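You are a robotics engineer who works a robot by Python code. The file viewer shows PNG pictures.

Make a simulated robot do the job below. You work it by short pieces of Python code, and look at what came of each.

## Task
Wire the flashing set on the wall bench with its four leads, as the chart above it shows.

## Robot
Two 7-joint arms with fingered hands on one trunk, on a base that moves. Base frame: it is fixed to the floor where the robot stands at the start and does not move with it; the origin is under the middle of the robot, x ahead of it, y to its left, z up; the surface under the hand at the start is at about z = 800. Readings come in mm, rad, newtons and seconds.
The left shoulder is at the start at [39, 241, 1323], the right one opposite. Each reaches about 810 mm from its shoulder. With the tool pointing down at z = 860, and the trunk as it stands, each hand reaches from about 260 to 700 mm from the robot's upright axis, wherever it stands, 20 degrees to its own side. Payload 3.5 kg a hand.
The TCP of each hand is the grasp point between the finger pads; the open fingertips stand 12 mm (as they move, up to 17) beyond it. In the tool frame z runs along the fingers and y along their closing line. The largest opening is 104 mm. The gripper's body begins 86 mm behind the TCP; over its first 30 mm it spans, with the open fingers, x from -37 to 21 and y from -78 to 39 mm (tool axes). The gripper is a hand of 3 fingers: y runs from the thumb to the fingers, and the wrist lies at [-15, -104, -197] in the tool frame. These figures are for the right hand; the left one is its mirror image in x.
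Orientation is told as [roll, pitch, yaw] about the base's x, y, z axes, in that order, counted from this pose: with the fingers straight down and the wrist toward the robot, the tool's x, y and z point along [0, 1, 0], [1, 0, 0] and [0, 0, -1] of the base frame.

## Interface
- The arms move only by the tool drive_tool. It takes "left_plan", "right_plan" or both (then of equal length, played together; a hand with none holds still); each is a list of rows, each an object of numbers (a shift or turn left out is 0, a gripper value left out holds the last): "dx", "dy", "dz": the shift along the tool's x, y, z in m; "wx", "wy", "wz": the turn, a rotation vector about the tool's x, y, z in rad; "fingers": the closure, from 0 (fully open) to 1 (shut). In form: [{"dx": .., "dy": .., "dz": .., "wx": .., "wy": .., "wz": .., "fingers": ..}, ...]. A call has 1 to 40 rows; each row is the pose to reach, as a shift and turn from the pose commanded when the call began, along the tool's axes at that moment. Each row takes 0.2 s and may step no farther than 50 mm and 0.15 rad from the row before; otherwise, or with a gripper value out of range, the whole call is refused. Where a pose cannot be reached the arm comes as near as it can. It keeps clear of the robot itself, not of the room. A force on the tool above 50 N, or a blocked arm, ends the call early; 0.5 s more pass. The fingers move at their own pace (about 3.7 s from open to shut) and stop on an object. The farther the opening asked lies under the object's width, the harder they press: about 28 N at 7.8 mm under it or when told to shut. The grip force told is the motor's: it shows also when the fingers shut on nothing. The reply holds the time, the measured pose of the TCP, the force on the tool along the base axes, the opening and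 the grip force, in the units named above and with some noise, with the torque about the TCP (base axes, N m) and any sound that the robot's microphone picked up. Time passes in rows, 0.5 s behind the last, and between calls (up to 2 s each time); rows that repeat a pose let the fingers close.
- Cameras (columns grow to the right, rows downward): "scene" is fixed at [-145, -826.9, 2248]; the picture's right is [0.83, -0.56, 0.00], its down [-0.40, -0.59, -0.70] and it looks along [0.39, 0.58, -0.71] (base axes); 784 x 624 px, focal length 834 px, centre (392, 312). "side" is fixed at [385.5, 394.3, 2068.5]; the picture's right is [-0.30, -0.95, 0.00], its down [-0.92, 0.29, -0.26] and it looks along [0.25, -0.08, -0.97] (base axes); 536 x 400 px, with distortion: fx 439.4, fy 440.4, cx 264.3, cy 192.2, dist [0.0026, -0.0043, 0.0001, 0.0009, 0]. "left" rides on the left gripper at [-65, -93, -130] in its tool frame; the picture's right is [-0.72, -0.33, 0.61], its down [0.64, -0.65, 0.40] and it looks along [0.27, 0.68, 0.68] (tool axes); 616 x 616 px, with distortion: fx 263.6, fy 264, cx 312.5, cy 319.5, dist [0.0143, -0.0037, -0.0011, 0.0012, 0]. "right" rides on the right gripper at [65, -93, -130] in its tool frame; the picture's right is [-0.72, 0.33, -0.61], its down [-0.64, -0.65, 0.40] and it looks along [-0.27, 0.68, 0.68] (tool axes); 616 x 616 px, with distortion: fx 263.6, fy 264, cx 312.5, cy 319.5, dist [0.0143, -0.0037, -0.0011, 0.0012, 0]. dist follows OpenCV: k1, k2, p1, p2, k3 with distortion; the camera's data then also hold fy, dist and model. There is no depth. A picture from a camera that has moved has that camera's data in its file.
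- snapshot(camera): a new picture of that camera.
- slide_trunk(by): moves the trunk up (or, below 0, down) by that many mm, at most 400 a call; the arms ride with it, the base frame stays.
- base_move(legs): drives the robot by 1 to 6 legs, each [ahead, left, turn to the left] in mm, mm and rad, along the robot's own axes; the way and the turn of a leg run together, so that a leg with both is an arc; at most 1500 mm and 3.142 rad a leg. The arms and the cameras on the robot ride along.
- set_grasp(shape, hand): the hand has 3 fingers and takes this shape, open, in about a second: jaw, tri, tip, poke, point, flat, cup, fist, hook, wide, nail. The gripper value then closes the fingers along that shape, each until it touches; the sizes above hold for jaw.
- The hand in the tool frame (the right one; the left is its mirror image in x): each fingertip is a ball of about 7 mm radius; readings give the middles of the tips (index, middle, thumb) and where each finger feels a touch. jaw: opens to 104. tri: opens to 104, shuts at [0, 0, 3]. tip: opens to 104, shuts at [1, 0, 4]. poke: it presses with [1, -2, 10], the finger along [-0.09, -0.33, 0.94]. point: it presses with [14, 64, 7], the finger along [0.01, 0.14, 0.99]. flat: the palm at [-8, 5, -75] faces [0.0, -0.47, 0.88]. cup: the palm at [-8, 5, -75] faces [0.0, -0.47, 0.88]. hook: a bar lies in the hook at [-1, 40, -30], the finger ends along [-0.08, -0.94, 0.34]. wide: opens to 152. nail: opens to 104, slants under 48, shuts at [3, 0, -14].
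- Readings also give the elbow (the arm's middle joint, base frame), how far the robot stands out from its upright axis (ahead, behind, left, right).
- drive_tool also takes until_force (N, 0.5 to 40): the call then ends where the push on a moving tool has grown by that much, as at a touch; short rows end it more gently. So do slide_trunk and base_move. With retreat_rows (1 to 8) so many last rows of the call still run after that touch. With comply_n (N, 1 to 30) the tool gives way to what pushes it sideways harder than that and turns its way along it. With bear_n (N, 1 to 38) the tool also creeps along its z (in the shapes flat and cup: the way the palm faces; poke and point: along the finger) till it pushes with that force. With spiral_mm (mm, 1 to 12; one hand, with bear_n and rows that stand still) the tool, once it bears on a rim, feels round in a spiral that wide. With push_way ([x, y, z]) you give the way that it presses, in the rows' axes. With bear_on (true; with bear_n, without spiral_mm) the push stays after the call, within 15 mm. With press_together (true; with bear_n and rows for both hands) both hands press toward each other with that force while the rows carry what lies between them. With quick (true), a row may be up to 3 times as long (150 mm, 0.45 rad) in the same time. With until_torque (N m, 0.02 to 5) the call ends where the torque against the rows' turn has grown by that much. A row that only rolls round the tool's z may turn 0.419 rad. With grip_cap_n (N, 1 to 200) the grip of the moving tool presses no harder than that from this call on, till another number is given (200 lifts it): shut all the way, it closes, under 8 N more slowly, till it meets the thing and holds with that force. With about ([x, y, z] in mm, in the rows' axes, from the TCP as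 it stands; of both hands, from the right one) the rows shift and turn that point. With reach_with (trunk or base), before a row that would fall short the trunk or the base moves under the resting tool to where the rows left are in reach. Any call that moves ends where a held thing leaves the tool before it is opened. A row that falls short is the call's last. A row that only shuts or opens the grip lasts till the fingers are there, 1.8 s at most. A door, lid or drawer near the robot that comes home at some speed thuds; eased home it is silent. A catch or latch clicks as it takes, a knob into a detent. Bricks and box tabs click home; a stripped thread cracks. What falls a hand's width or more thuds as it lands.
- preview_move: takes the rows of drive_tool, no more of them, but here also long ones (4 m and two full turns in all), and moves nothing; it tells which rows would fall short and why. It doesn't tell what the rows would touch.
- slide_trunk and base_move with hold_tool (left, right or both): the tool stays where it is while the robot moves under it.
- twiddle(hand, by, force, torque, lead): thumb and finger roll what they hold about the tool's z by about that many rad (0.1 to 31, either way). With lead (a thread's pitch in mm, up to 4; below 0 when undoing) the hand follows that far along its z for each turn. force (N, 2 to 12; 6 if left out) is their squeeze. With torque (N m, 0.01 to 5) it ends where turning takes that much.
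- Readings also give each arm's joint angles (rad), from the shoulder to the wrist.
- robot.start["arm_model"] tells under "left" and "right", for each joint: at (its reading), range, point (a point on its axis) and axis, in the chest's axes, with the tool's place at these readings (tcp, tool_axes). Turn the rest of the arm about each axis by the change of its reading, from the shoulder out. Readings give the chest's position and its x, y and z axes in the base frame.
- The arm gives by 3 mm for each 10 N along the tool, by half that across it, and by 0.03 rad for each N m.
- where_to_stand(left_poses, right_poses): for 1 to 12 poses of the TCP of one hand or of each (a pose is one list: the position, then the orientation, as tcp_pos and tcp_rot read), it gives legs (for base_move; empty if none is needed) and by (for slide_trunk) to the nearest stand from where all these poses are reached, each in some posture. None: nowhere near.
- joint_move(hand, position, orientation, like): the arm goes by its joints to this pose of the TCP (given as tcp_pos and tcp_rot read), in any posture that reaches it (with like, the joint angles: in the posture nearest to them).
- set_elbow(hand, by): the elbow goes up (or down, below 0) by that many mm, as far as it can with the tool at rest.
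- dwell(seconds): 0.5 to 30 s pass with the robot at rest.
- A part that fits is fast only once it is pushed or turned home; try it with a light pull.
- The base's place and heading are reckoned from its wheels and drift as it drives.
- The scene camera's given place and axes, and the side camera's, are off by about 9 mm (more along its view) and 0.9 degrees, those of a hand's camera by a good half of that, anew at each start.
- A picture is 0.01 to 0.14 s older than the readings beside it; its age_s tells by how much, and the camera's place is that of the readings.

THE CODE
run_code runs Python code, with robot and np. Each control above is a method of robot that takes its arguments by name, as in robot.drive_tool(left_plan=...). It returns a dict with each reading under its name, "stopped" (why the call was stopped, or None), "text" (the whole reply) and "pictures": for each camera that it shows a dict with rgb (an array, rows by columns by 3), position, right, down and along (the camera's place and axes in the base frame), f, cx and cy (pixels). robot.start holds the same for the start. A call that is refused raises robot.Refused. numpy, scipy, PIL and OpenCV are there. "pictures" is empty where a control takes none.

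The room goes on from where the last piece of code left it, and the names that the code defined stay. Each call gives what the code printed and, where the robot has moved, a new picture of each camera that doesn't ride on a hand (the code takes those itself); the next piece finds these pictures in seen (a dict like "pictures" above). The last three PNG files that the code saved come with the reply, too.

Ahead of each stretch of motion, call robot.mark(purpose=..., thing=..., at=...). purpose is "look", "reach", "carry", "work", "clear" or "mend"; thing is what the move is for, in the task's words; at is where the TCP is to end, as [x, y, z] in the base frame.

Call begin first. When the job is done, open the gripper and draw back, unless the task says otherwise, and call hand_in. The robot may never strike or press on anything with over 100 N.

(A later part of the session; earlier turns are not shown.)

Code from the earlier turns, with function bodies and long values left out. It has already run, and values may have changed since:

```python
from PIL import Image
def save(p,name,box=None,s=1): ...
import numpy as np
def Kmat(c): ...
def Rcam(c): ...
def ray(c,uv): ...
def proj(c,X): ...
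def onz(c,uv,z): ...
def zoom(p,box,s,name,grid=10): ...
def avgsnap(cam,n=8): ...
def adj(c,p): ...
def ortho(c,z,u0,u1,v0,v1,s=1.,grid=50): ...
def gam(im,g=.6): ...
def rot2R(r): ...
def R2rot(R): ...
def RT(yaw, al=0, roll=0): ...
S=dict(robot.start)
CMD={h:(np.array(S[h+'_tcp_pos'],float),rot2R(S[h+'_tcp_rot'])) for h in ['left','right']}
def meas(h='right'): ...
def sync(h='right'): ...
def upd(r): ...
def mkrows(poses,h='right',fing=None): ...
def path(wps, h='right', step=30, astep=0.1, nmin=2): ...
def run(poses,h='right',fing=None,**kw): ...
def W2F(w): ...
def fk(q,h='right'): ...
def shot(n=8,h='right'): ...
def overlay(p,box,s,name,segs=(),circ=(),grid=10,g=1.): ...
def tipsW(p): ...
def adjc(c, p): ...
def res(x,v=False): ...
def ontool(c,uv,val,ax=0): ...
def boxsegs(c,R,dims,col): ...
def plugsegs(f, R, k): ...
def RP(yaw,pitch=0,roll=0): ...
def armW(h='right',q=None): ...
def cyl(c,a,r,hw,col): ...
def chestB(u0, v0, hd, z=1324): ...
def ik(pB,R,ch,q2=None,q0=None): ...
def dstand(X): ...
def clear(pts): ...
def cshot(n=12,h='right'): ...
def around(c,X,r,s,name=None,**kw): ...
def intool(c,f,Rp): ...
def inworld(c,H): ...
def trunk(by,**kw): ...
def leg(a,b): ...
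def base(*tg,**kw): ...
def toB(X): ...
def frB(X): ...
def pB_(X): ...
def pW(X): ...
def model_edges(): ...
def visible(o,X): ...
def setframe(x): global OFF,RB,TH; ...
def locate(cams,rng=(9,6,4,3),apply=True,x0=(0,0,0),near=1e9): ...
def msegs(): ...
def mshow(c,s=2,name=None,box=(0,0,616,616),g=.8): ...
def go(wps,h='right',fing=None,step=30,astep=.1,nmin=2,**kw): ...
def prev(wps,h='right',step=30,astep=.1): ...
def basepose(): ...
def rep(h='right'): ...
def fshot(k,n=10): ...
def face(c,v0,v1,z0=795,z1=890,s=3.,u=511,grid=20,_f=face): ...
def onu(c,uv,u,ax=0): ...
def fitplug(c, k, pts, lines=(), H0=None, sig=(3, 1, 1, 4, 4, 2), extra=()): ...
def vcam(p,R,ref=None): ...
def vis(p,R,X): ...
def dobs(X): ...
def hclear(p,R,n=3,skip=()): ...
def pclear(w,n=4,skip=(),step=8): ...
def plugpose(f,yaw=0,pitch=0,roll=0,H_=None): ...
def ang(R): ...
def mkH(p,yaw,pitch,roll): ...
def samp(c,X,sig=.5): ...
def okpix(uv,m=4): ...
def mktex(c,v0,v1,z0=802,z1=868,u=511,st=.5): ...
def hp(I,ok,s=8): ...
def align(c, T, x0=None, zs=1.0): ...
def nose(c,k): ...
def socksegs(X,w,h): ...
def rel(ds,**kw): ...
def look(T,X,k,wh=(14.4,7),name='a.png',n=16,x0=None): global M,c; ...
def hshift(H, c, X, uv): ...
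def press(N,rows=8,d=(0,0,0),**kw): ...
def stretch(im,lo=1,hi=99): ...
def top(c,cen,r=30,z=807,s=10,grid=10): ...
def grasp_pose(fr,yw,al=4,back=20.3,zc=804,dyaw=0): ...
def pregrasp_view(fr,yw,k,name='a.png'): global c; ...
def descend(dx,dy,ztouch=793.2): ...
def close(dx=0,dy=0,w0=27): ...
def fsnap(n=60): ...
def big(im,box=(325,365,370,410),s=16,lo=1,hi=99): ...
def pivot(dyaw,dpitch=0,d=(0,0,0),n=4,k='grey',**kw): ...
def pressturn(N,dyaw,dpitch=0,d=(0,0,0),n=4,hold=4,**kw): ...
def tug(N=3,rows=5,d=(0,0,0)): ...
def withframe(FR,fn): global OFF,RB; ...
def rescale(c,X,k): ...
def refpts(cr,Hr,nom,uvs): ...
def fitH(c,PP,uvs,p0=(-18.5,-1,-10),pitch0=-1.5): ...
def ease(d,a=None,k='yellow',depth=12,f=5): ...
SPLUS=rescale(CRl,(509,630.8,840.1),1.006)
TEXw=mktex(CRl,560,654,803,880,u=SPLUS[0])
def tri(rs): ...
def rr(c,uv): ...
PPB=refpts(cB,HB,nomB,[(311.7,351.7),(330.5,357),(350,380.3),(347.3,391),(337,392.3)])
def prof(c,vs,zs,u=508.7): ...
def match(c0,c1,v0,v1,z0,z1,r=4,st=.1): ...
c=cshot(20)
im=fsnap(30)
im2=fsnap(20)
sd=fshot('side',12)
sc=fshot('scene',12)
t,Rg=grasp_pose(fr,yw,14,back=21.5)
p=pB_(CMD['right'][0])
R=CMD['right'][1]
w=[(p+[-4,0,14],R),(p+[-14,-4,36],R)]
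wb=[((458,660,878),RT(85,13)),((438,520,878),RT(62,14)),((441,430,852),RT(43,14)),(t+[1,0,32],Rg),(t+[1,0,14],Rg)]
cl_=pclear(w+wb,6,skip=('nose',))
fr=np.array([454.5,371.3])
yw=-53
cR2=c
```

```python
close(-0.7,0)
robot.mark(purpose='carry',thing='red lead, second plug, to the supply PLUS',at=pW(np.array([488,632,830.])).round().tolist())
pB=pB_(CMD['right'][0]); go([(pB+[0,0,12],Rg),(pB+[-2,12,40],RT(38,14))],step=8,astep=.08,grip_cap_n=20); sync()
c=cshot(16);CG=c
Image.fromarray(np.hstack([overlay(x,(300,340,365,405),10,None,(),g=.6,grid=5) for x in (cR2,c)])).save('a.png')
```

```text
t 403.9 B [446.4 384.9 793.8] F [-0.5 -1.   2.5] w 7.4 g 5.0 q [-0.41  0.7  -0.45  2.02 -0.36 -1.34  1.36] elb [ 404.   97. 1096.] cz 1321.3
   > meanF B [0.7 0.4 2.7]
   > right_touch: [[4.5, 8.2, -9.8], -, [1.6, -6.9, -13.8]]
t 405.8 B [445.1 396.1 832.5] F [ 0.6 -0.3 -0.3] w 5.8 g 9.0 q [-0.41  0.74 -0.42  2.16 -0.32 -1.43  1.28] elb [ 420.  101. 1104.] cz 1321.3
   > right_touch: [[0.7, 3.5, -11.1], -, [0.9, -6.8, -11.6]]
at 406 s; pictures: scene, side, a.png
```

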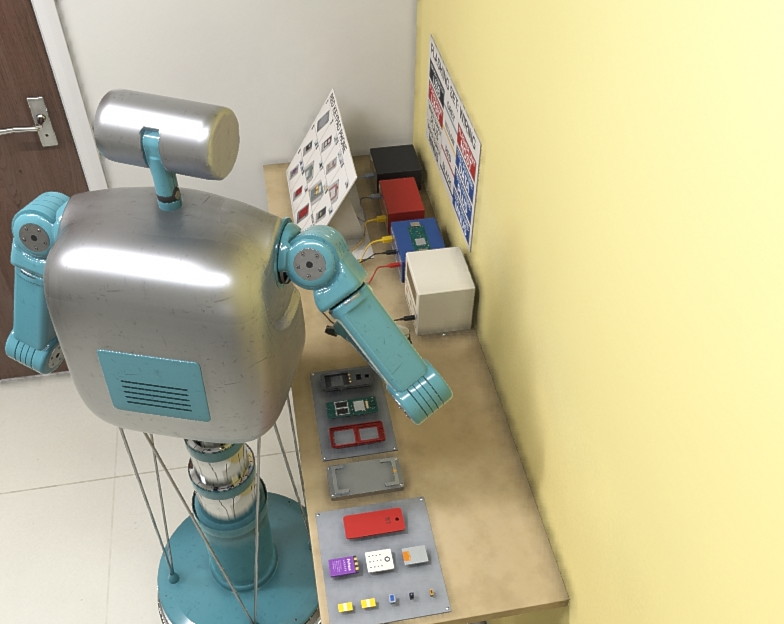

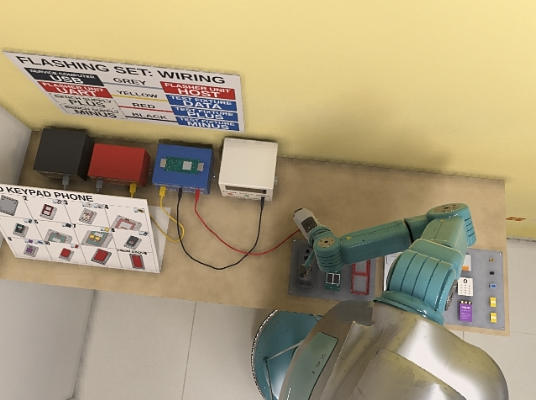

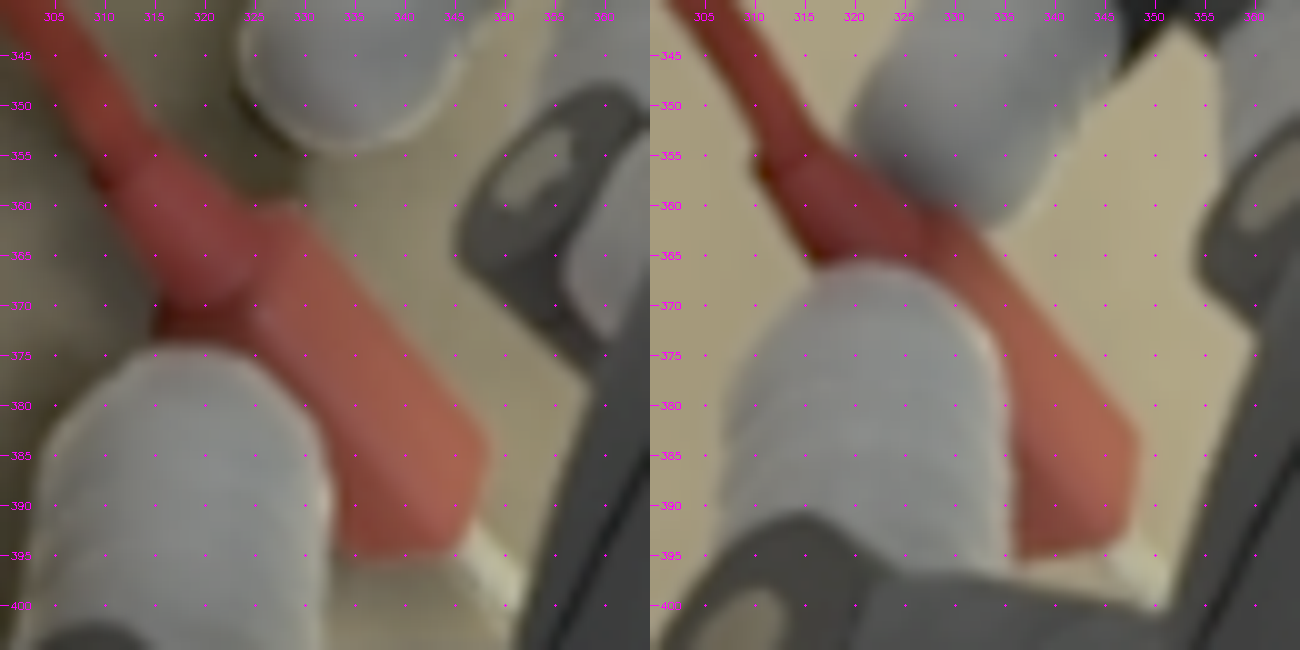

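```python
H=fitH(c,PPB,[(312.7,354.8),None,(348.7,383.2),(346.7,394),(336,395.6)],(-19.3,-1.2,-6.6),10)
SP=np.array([509.3,630.6,838.7])
p,R=plugpose(SP);print(hclear(p,R,6,('nose',)))
p,R=plugpose(SP-[13+7,0,0])
w=[((442,450,868),RT(58,14)),((448,530,880),RT(80,14)),((456,595,862),RT(88,14)),(p+[-6,-4,8],R),(p,R)]
cl_=pclear(w,5);print(cl_);assert prev(w) and cl_[0][0]>5
go(w,step=14,astep=.06)
c=cshot(20);mshow(c,2,'b.png')
Image.fromarray(np.hstack([overlay(x,(300,340,365,405),10,None,(),g=.6,grid=5) for x in (CG,c)])).save('a.png')
Image.fromarray(face(c,510,690,797,880,7,509,10)).save('c.png')
```

```text
fit [ 0.1  0.1 -0.1  0.6 -0.  -1. ] cost 1.0 [-19.174  -1.082  -6.673]
[(5, 'mPIP', 'boxw'), (7, 'knuck', 'boxw'), (9, 'palm', 'boxw'), (10, 'flange', 'boxw'), (11, 'mDIP', 'boxw'), (16, 'tIP', 'boxw')]
[(10, ('nose', 'boxw')), (25, ('mPIP', 'boxw')), (27, ('flange', 'boxw')), (27, ('knuck', 'boxw')), (29, ('palm', 'boxw'))]
t 410.7 B [470.8 631.5 828.3] F [ 0.2 -0.2 -0.2] w 5.8 g 9.1 q [ 0.32  0.72 -0.71  1.6   0.29 -0.8   0.33] elb [ 468.  256. 1097.] cz 1321.6
   > right_touch: [[0.9, 3.3, -11.1], -, [2.3, -7.2, -12.1]]
at 411 s; pictures: scene, side, b.png, a.png, c.png
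```

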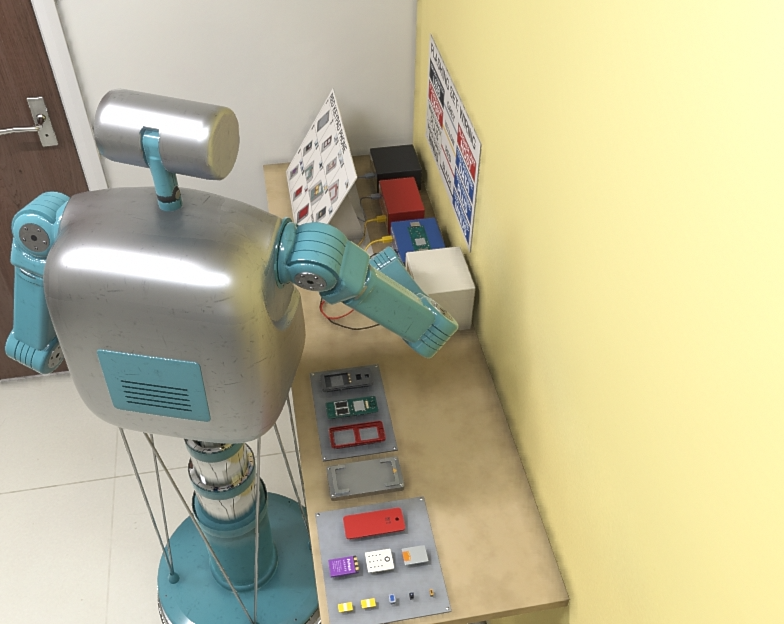

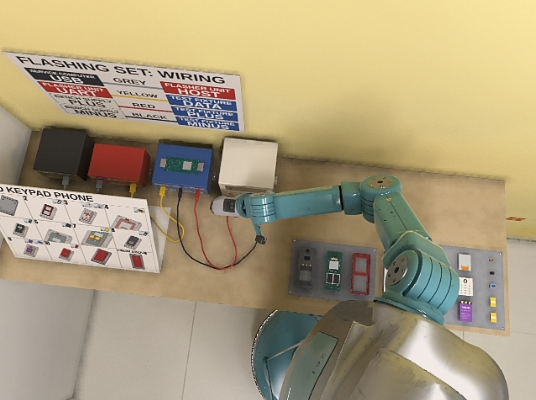

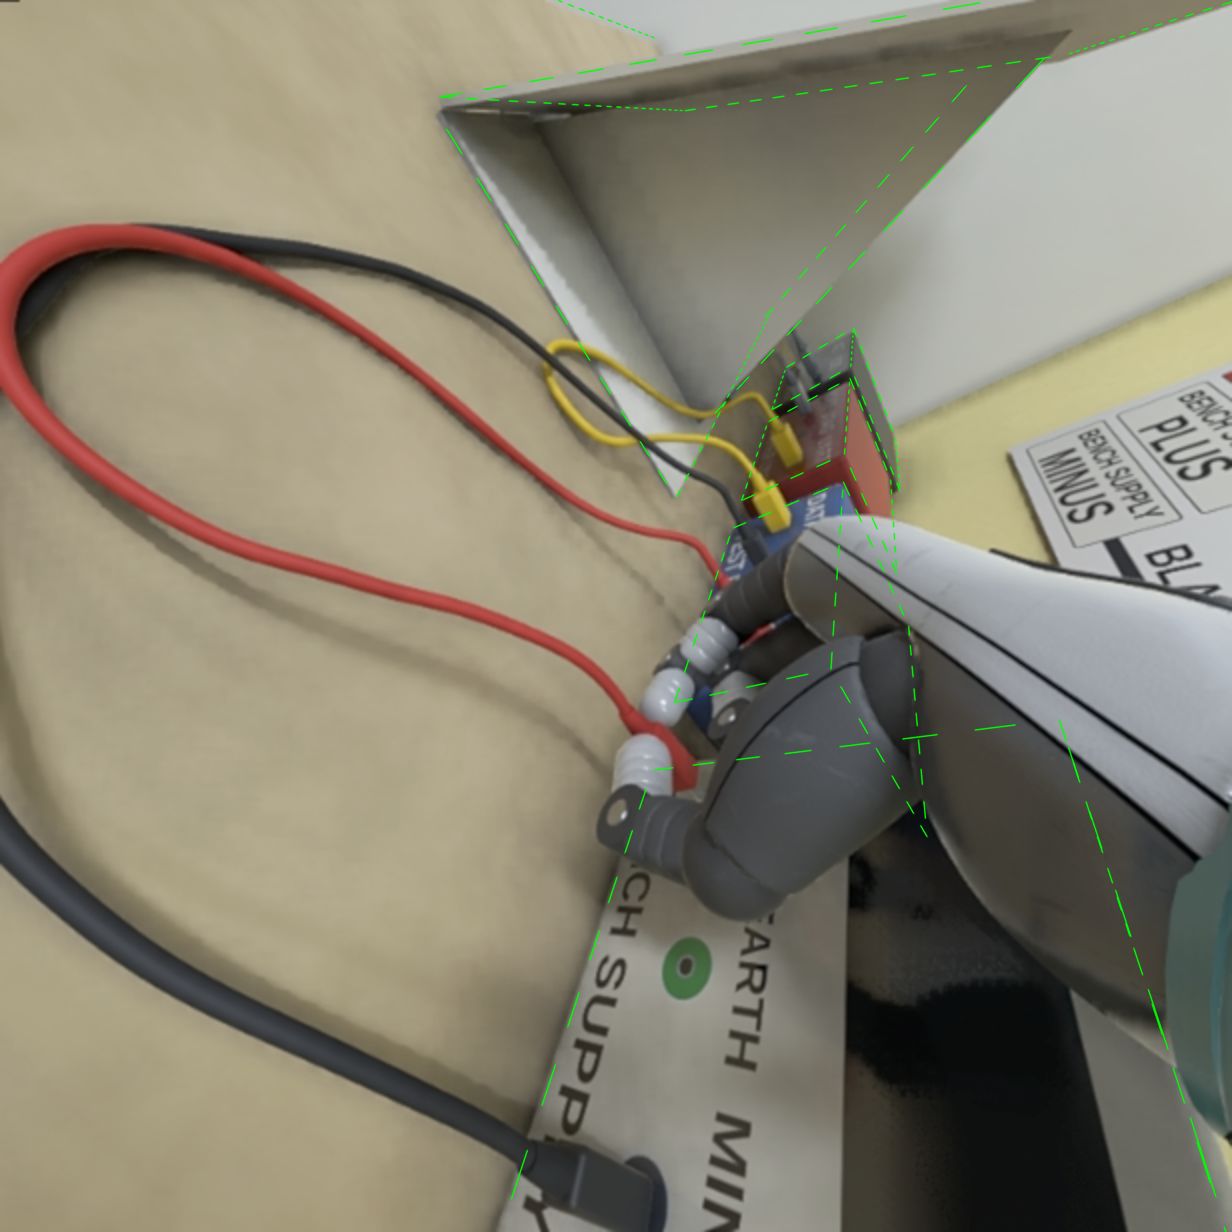

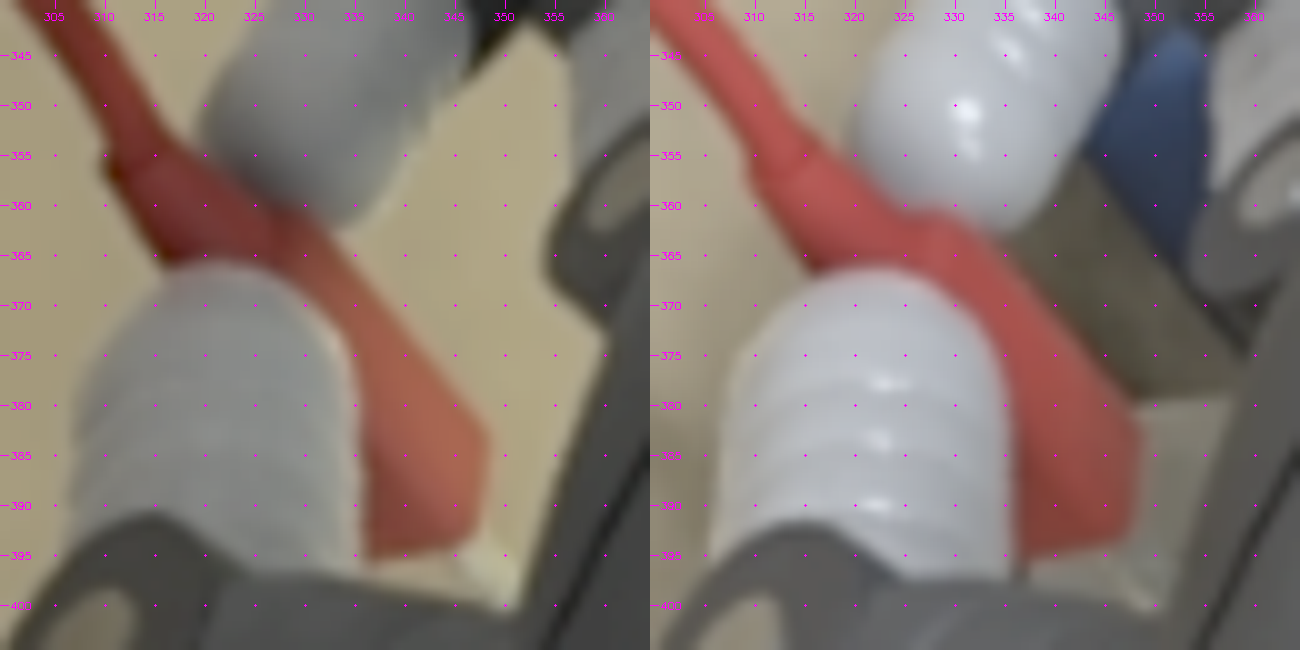

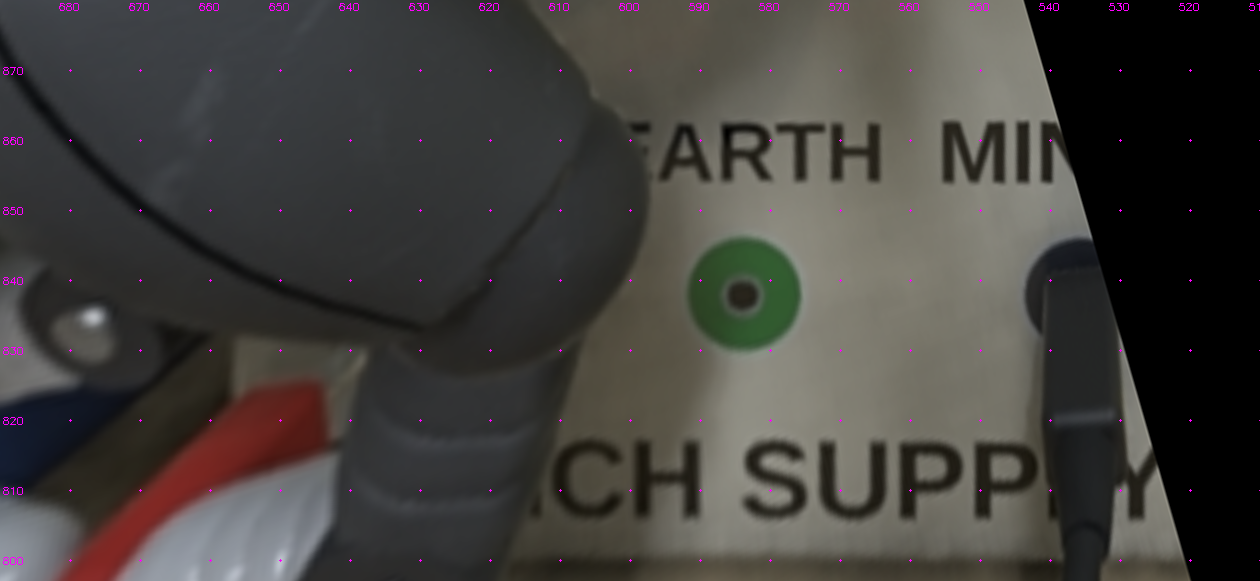

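```python
H=fitH(c,PPB,[(312.3,355.2),None,(349.2,382.5),(347.7,393.6),(336.5,395.6)],(-19.2,-1.2,-6.7),10)
d=look(TEXw,SPLUS,'banana',(5.5,5.5));print(rescale(c,(509,632.1,838),.9936))
```

```text
fit [ 0.   0.2 -0.5  1.5 -0.9 -1.5] cost 2.3 [-19.156  -0.973  -7.225]
align [-1.8   0.6  -0.42  0.02  0.04 -0.24] ncc 0.965 area 2148.5
socket [508.4 631.5 838.7] nose [499.5 630.9 839.3] [ 0.9 -0.6 -0.8] diff [ 8.88  0.6  -0.64] arm (241, 498)
[508.105 631.494 838.625]
at 411 s; pictures: a.png
```

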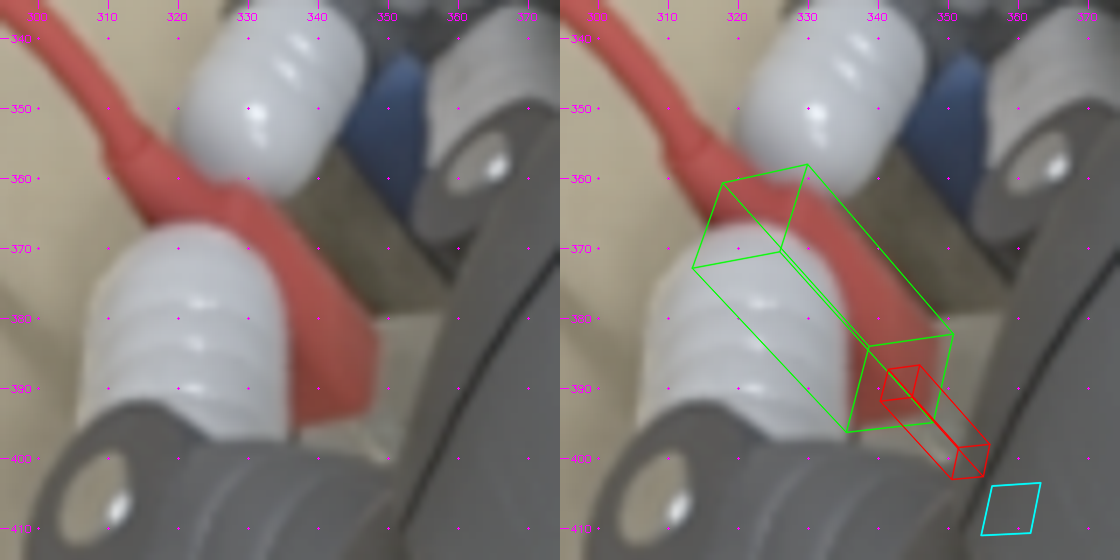

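```python
robot.mark(purpose='work',thing='red lead, plug into the supply PLUS',at=pW(np.array([492,632,828.])).round().tolist())
nn,a=nose(c,'banana');p0=pB_(meas()[0]);d0=d.copy()
ease(d,a*0,k='banana',depth=14,f=4)
print('in',(pB_(meas()[0])-p0-d0).round(1))
d=look(TEXw,SPLUS,'banana',(16,16))
im=fsnap(40);Image.fromarray(big(im,(328,372,360,405),20,1,99)).save('b.png')
```

```text
t 412.8 B [478.9 633.  827.1] F [0.1 0.2 0.3] w 4.7 g 20.3 q [ 0.33  0.73 -0.71  1.57  0.31 -0.78  0.32] elb [ 470.  258. 1098.] cz 1321.6
   > right_touch: [[-0.2, 4.0, -10.0], -, [1.4, -7.1, -10.5]]
   > stopped in row 8 (right hand): the force on the tool changed by as much as was asked; the commanded pose now lies on the row's line, as far along as the tool got
in [-0.7  0.9 -0.6]
align [-1.   -1.05 -0.39 -0.01 -0.   -0.21] ncc 0.957 area 2027.25
socket [509.2 629.8 838.7] nose [507.5 630.7 838. ] [ 0.9 -0.7 -0.8] diff [ 1.62 -0.85  0.66] arm (242, 497)
at 413 s; pictures: scene, side, a.png, b.png
```

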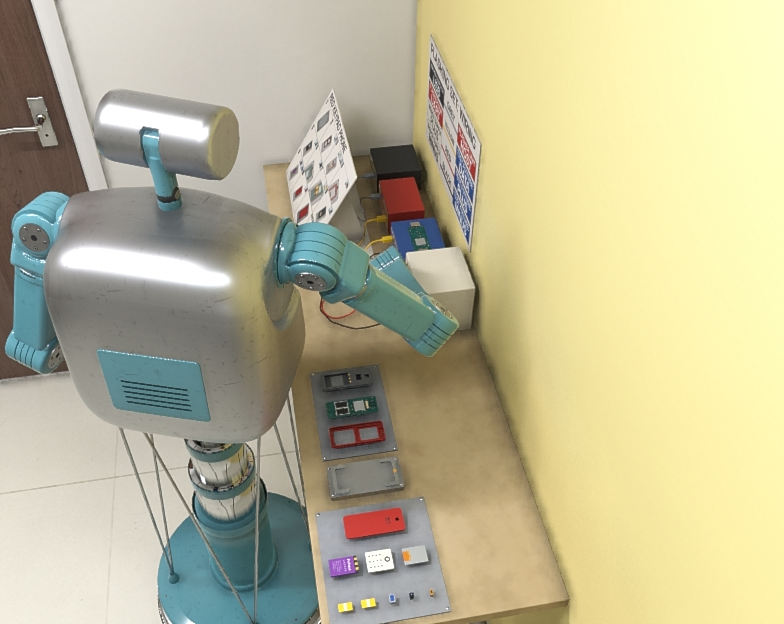

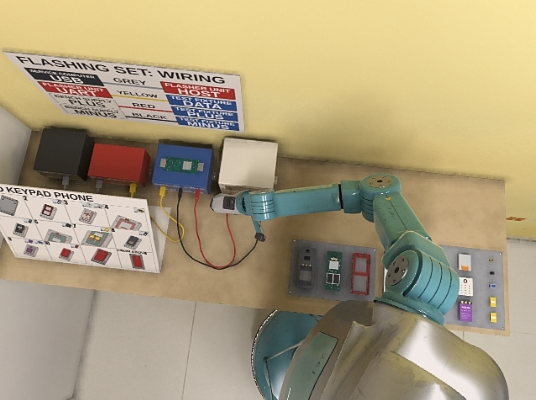

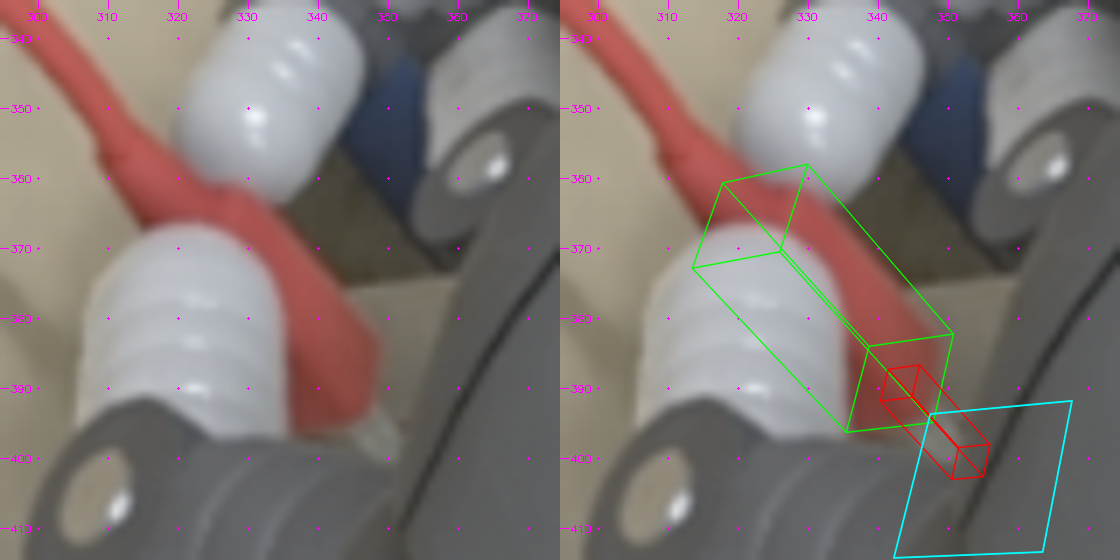

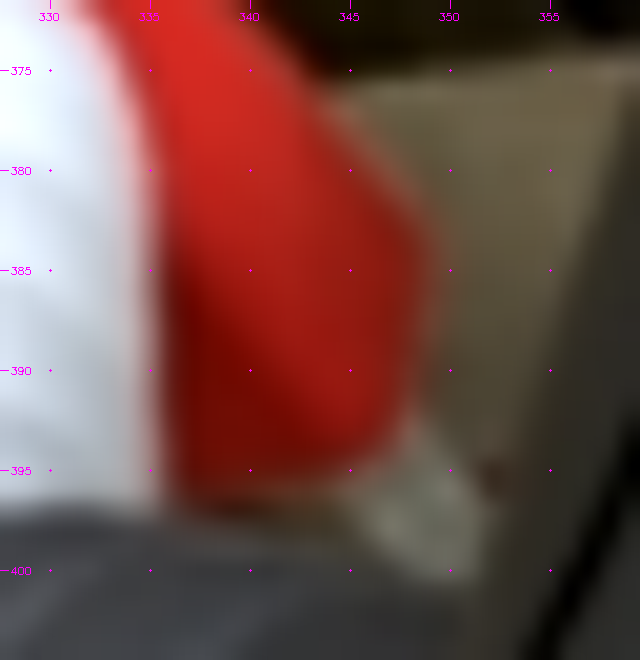

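```python
H=fitH(c,PPB,[(311.7,355),None,(349.3,383.3),(347.4,394.3),(336.5,396.6)],(-19.2,-1.2,-7),10)
print(nose(c,'banana'))
Image.fromarray(face(c,525,665,797,870,10,509.2,10)).save('c.png')
print(pB_(CMD['right'][0]),pB_(c['tcp'][0]),pB_(meas()[0]))
```

```text
fit [-0.2 -0.2 -0.1 -0.  -2.2 -1.4] cost 2.5 [-19.442  -1.383  -7.088]
(array([507.835, 629.899, 838.26 ]), array([-0.71 , -2.028, -0.69 ]))
[478.949 633.009 827.1  ] [477.684 631.798 826.283] [478.949 633.009 827.1  ]
at 413 s; pictures: c.png
```

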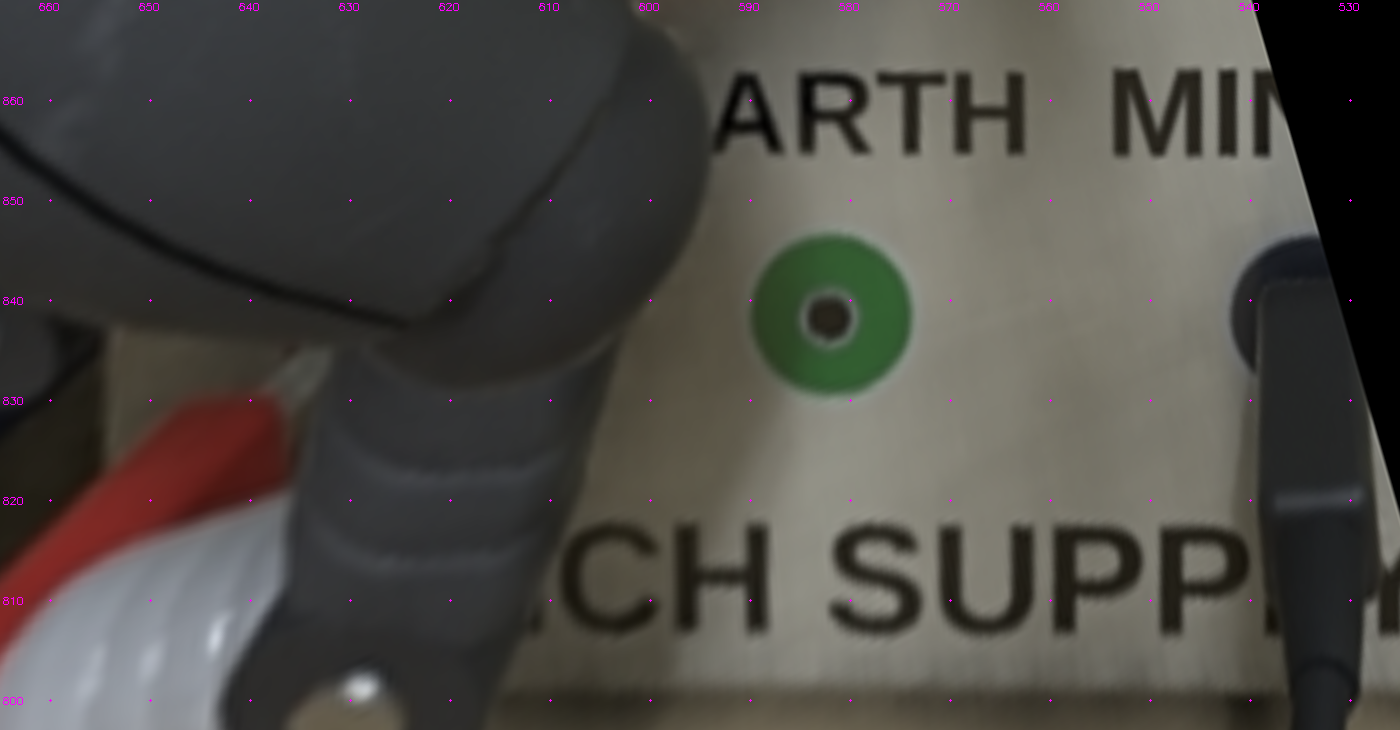

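```python
rel([(-.3,-.9,1.1),(0,-.9,1.1)]+[(u,-.9,1.1) for u in np.arange(.7,12,.7)],until_force=4)
d=look(TEXw,SPLUS,'banana',(16,16))
im=fsnap(40);Image.fromarray(big(im,(328,372,360,405),20,1,99)).save('b.png')
```

```text
t 415.9 B [481.1 631.9 828.1] F [-0.1  0.3  0. ] w 5.1 g 20.0 q [ 0.33  0.74 -0.7   1.57  0.32 -0.77  0.31] elb [ 472.  255. 1099.] cz 1321.6
   > right_touch: [[-0.7, 3.6, -10.5], -, [0.5, -7.0, -9.4]]
   > stopped in row 13 (right hand): the force on the tool changed by as much as was asked; the commanded pose now lies on the row's line, as far along as the tool got
align [-1.01 -0.35 -0.18  0.01  0.03 -0.26] ncc 0.952 area 1854.0
socket [509.2 630.5 838.9] nose [512.2 629.8 839.8] [-0.7 -2.  -0.6] diff [-3.05  0.71 -0.94] arm (243, 499)
at 416 s; pictures: scene, side, a.png, b.png
```

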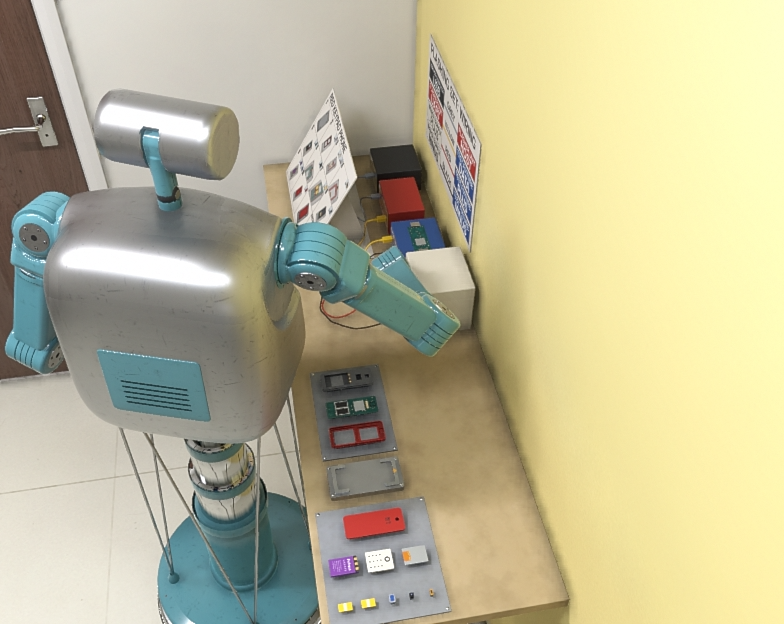

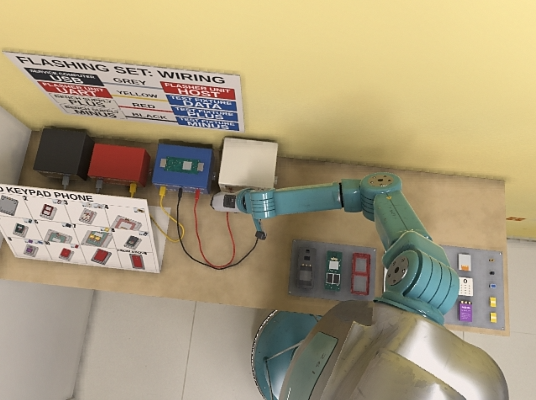

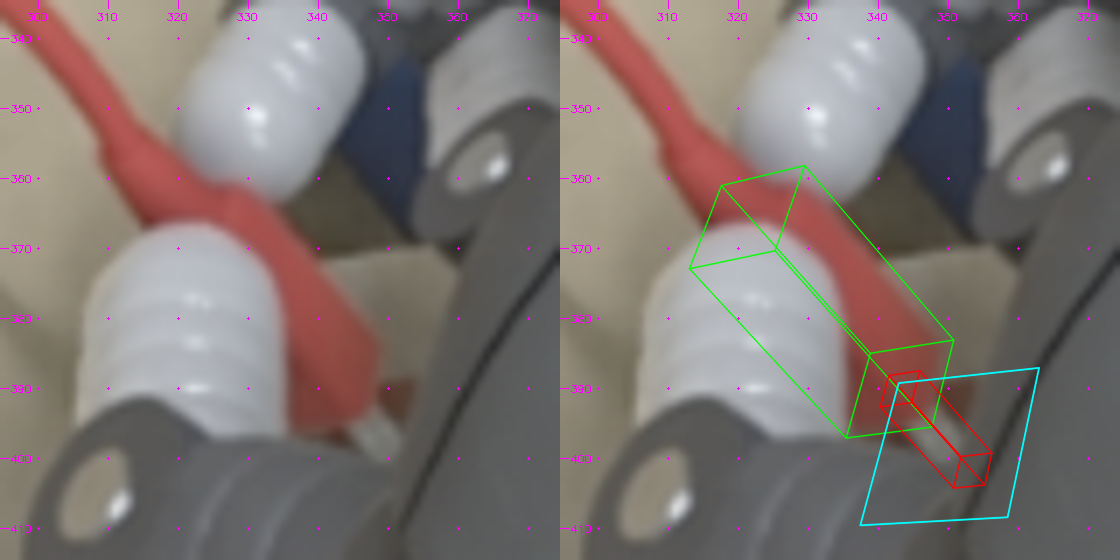

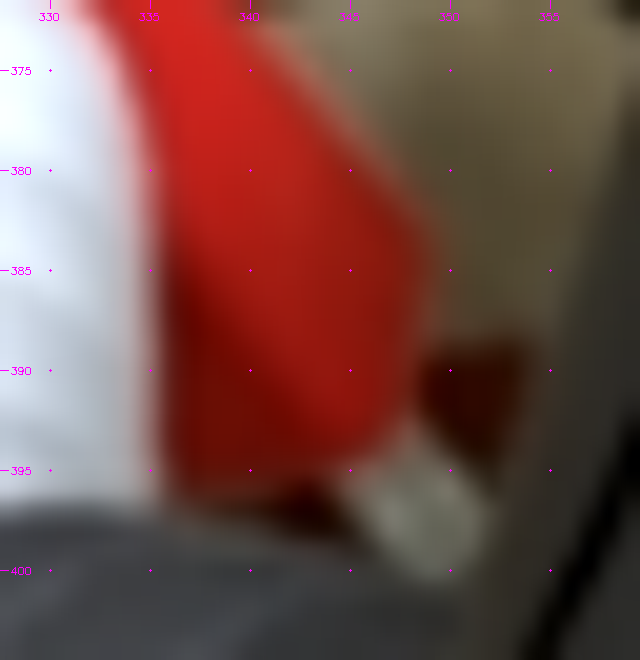

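```python
press(14,rows=12,d=(0,-.4,0),grip_cap_n=26)
d=look(TEXw,SPLUS,'banana',(16,16),name=None)
im=fsnap(30);Image.fromarray(big(im,(305,345,362,405),14,1,90)).save('b.png');print(toB(S['right_ft_torque']))
```

```text
t 418.6 B [495.7 633.4 828.7] F [-12.6   2.4   1.2] w 5.7 g 26.1 q [ 0.35  0.76 -0.71  1.54  0.38 -0.73  0.27] elb [ 480.  258. 1109.] cz 1321.5
   > meanF B [-9.3  1.3 -0.2]
   > right_touch: [[-0.6, 3.2, -9.0], -, [2.8, -7.6, -10.4]]
   > heard: snap
align [-1.98  0.79 -0.41 -0.1  -0.03 -0.23] ncc 0.918 area 1676.75
socket [508.2 631.7 838.7] nose [524.9 631.3 839.8] [-0.4 -1.8 -0.6] diff [-16.7    0.32  -1.14] arm (243, 496)
[ 0.005 -0.085 -0.02 ]
at 419 s; pictures: scene, side, b.png
```

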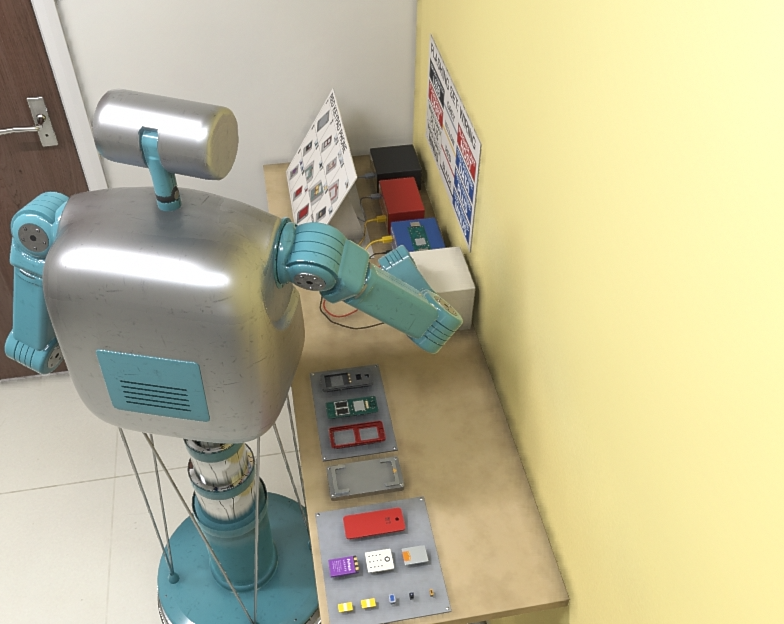

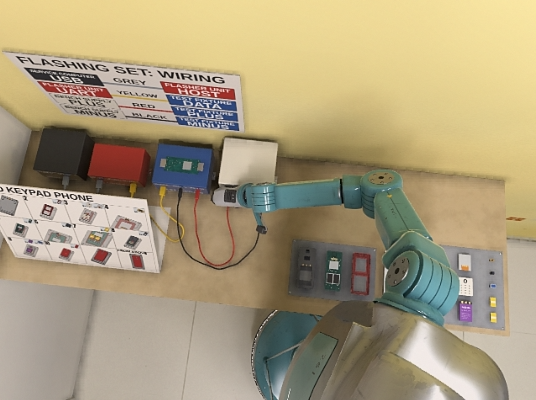

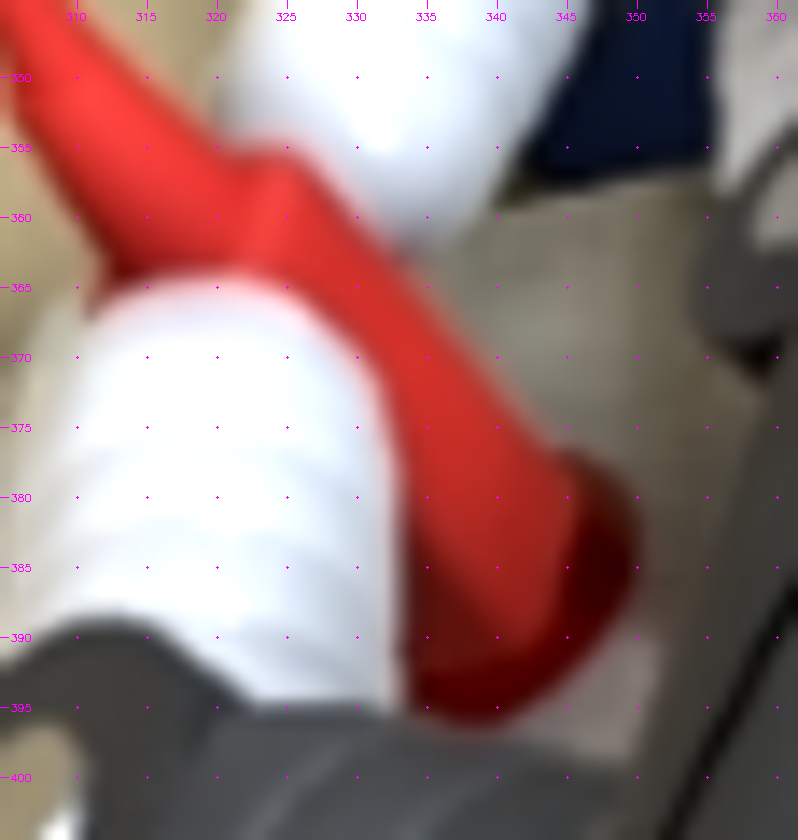

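```python
tug(rows=6,d=(0,.6,0))
im2=fsnap(20);Image.fromarray(np.hstack([big(x,(305,345,362,405),10,1,90) for x in (im,im2)])).save('b.png')
```

```text
t 420.0 B [493.6 632.  828.3] F [ 2.7 -0.1  0.3] w 4.7 g 25.8 q [ 0.34  0.75 -0.7   1.55  0.35 -0.75  0.29] elb [ 473.  255. 1105.] cz 1321.9
   > meanF B [2.7 0.3 0.1]
   > right_touch: [[0.1, 3.9, -8.7], -, [-0.7, -6.9, -9.9]]
at 420 s; pictures: scene, side, b.png
```

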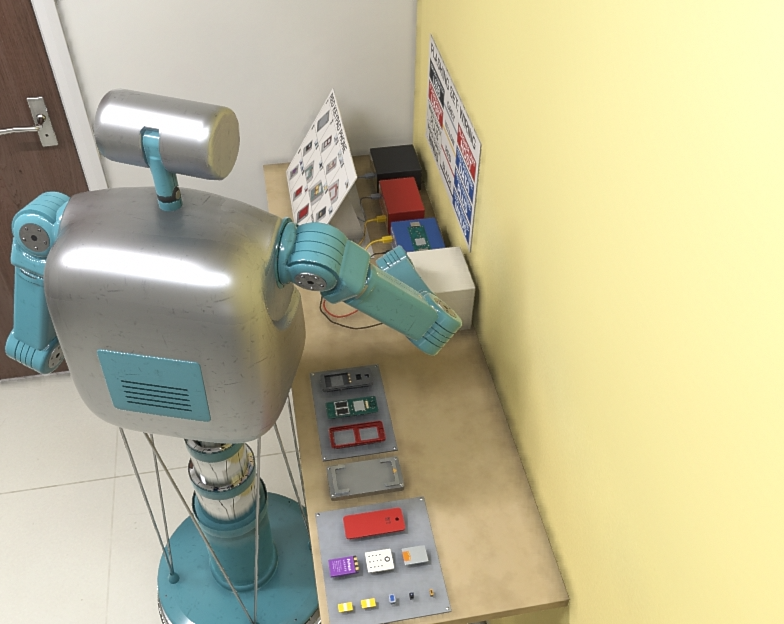

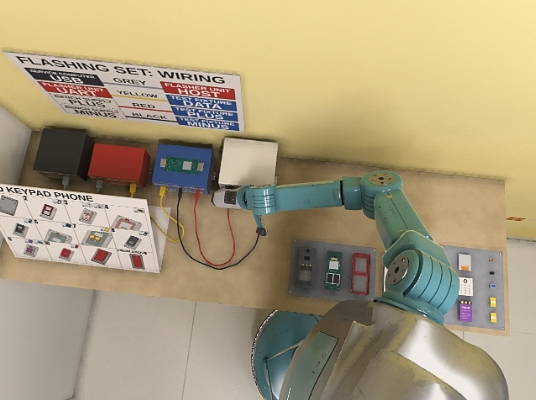

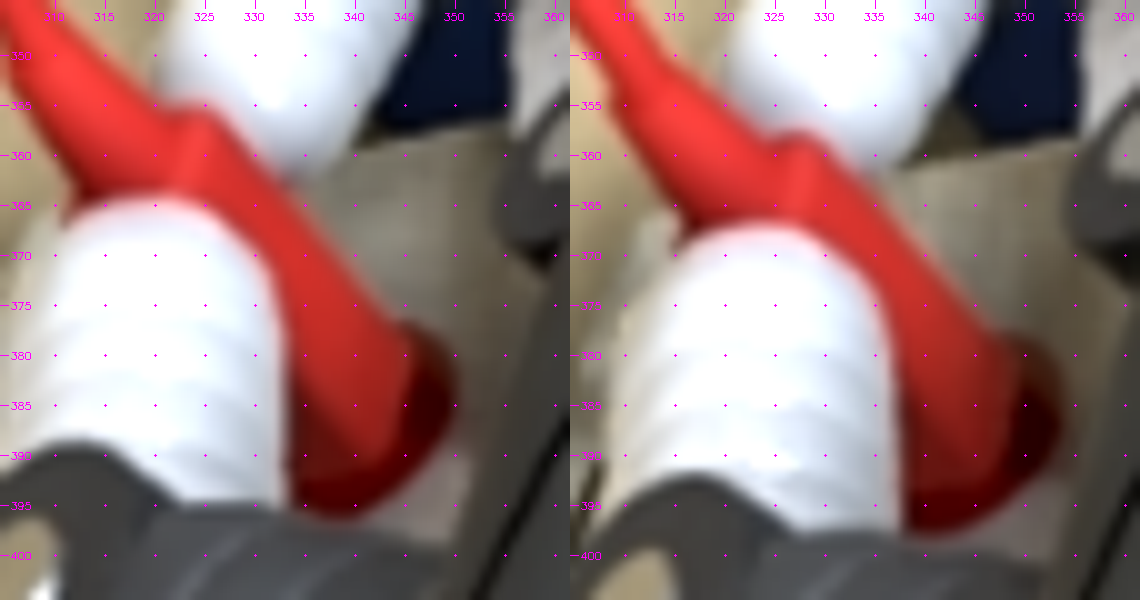

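```python
end=np.array([400,470,950.])
robot.mark(purpose='clear',thing='red lead, plug in the supply PLUS',at=pW(end).round().tolist())
run([CMD['right']],fing=W2F(21));sync()
p=pB_(CMD['right'][0]);R=CMD['right'][1]
w=[(p+[-4,0,14],R),(p+[-15,-3,36],R),((440,580,905),RT(76,10)),(end,RT(42,0))]
cl_=pclear(w,6,skip=('nose',));print(cl_);assert prev(w) and cl_[0][0]>=3
ps=path([(pW(p),R) for p,R in w],'right',14,.07,2);n=len(ps);print(n)
f0=W2F(21);fg=[None]*7+[float(x) for x in np.linspace(f0,0,n-7+1)[1:]]
run(ps,fing=fg)
c=cshot(16);Image.fromarray(overlay(c,(0,0,616,616),2,None,(),grid=0,g=.8)).save('b.png');print(S['text'])
```

```text
t 421.5 B [491.3 633.7 828.8] F [ 0.7  0.3 -0.3] w 20.7 g 0.1 q [ 0.34  0.75 -0.7   1.56  0.35 -0.75  0.29] elb [ 473.  255. 1105.] cz 1321.9
   > meanF B [ 0.8 -0.1  0. ]
[(7, ('mPIP', 'boxw')), (9, ('knuck', 'boxw')), (10, ('palm', 'boxw')), (12, ('mDIP', 'boxw')), (14, ('flange', 'boxw')), (17, ('tIP', 'boxw'))]
20
t 425.9 B [399.  468.9 950.7] F [-0.1  0.3 -0.2] w 89.5 g 0.1 q [-0.24  0.78 -0.35  2.51 -0.04 -1.61  1.22] elb [ 446.  134. 1099.] cz 1322.8
time: 425.9
left_tcp_pos: [201.6, 655.8, 961.4]
left_tcp_rot: [0.001, 0.0, 0.801]
left_contact_force: [-0.2, -1.1, 1.0]
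left_ft_torque: [0.03, -0.02, 0.01]
left_width: 103.3
left_gripper_force: 0.0
left_shape: jaw
left_fingertips: [[-6.0, 57.4, 2.6], [11.4, 57.8, 3.9], [0.1, -59.6, 1.5]]
left_joint angles: [-0.18, 0.318, -0.14, 2.438, 0.091, -1.522, 0.33]
left_elbow: [-104.1, 483.0, 1036.5]
right_tcp_pos: [544.6, 266.7, 950.7]
right_tcp_rot: [0.006, -0.002, 0.314]
right_contact_force: [0.0, 0.3, -0.2]
right_ft_torque: [0.02, -0.03, -0.02]
right_width: 89.5
right_gripper_force: 0.1
right_shape: nail
right_fingertips: [[0.1, 58.1, 2.3], [-9.7, -3.8, -48.3], [-0.4, -58.9, 1.0]]
right_joint angles: [-0.244, 0.782, -0.354, 2.508, -0.044, -1.614, 1.223]
right_elbow: [453.0, -58.9, 1099.4]
right joints allow a turn about the tool's z of: [0.873, 0.0]
trunk travel left (down, up): [-416.0, 338.0]
robot x, y, heading: [133.5, 250.1, 0.803]
stands out: [416.0, 240.0, 391.0, 518.0]
chest position: [142.6, 265.8, 1322.8]
chest axes: [[0.694, 0.718, -0.0531], [-0.719, 0.695, 0.0], [0.0369, 0.0382, 0.9986]]
at 427 s; pictures: scene, side, b.png
```

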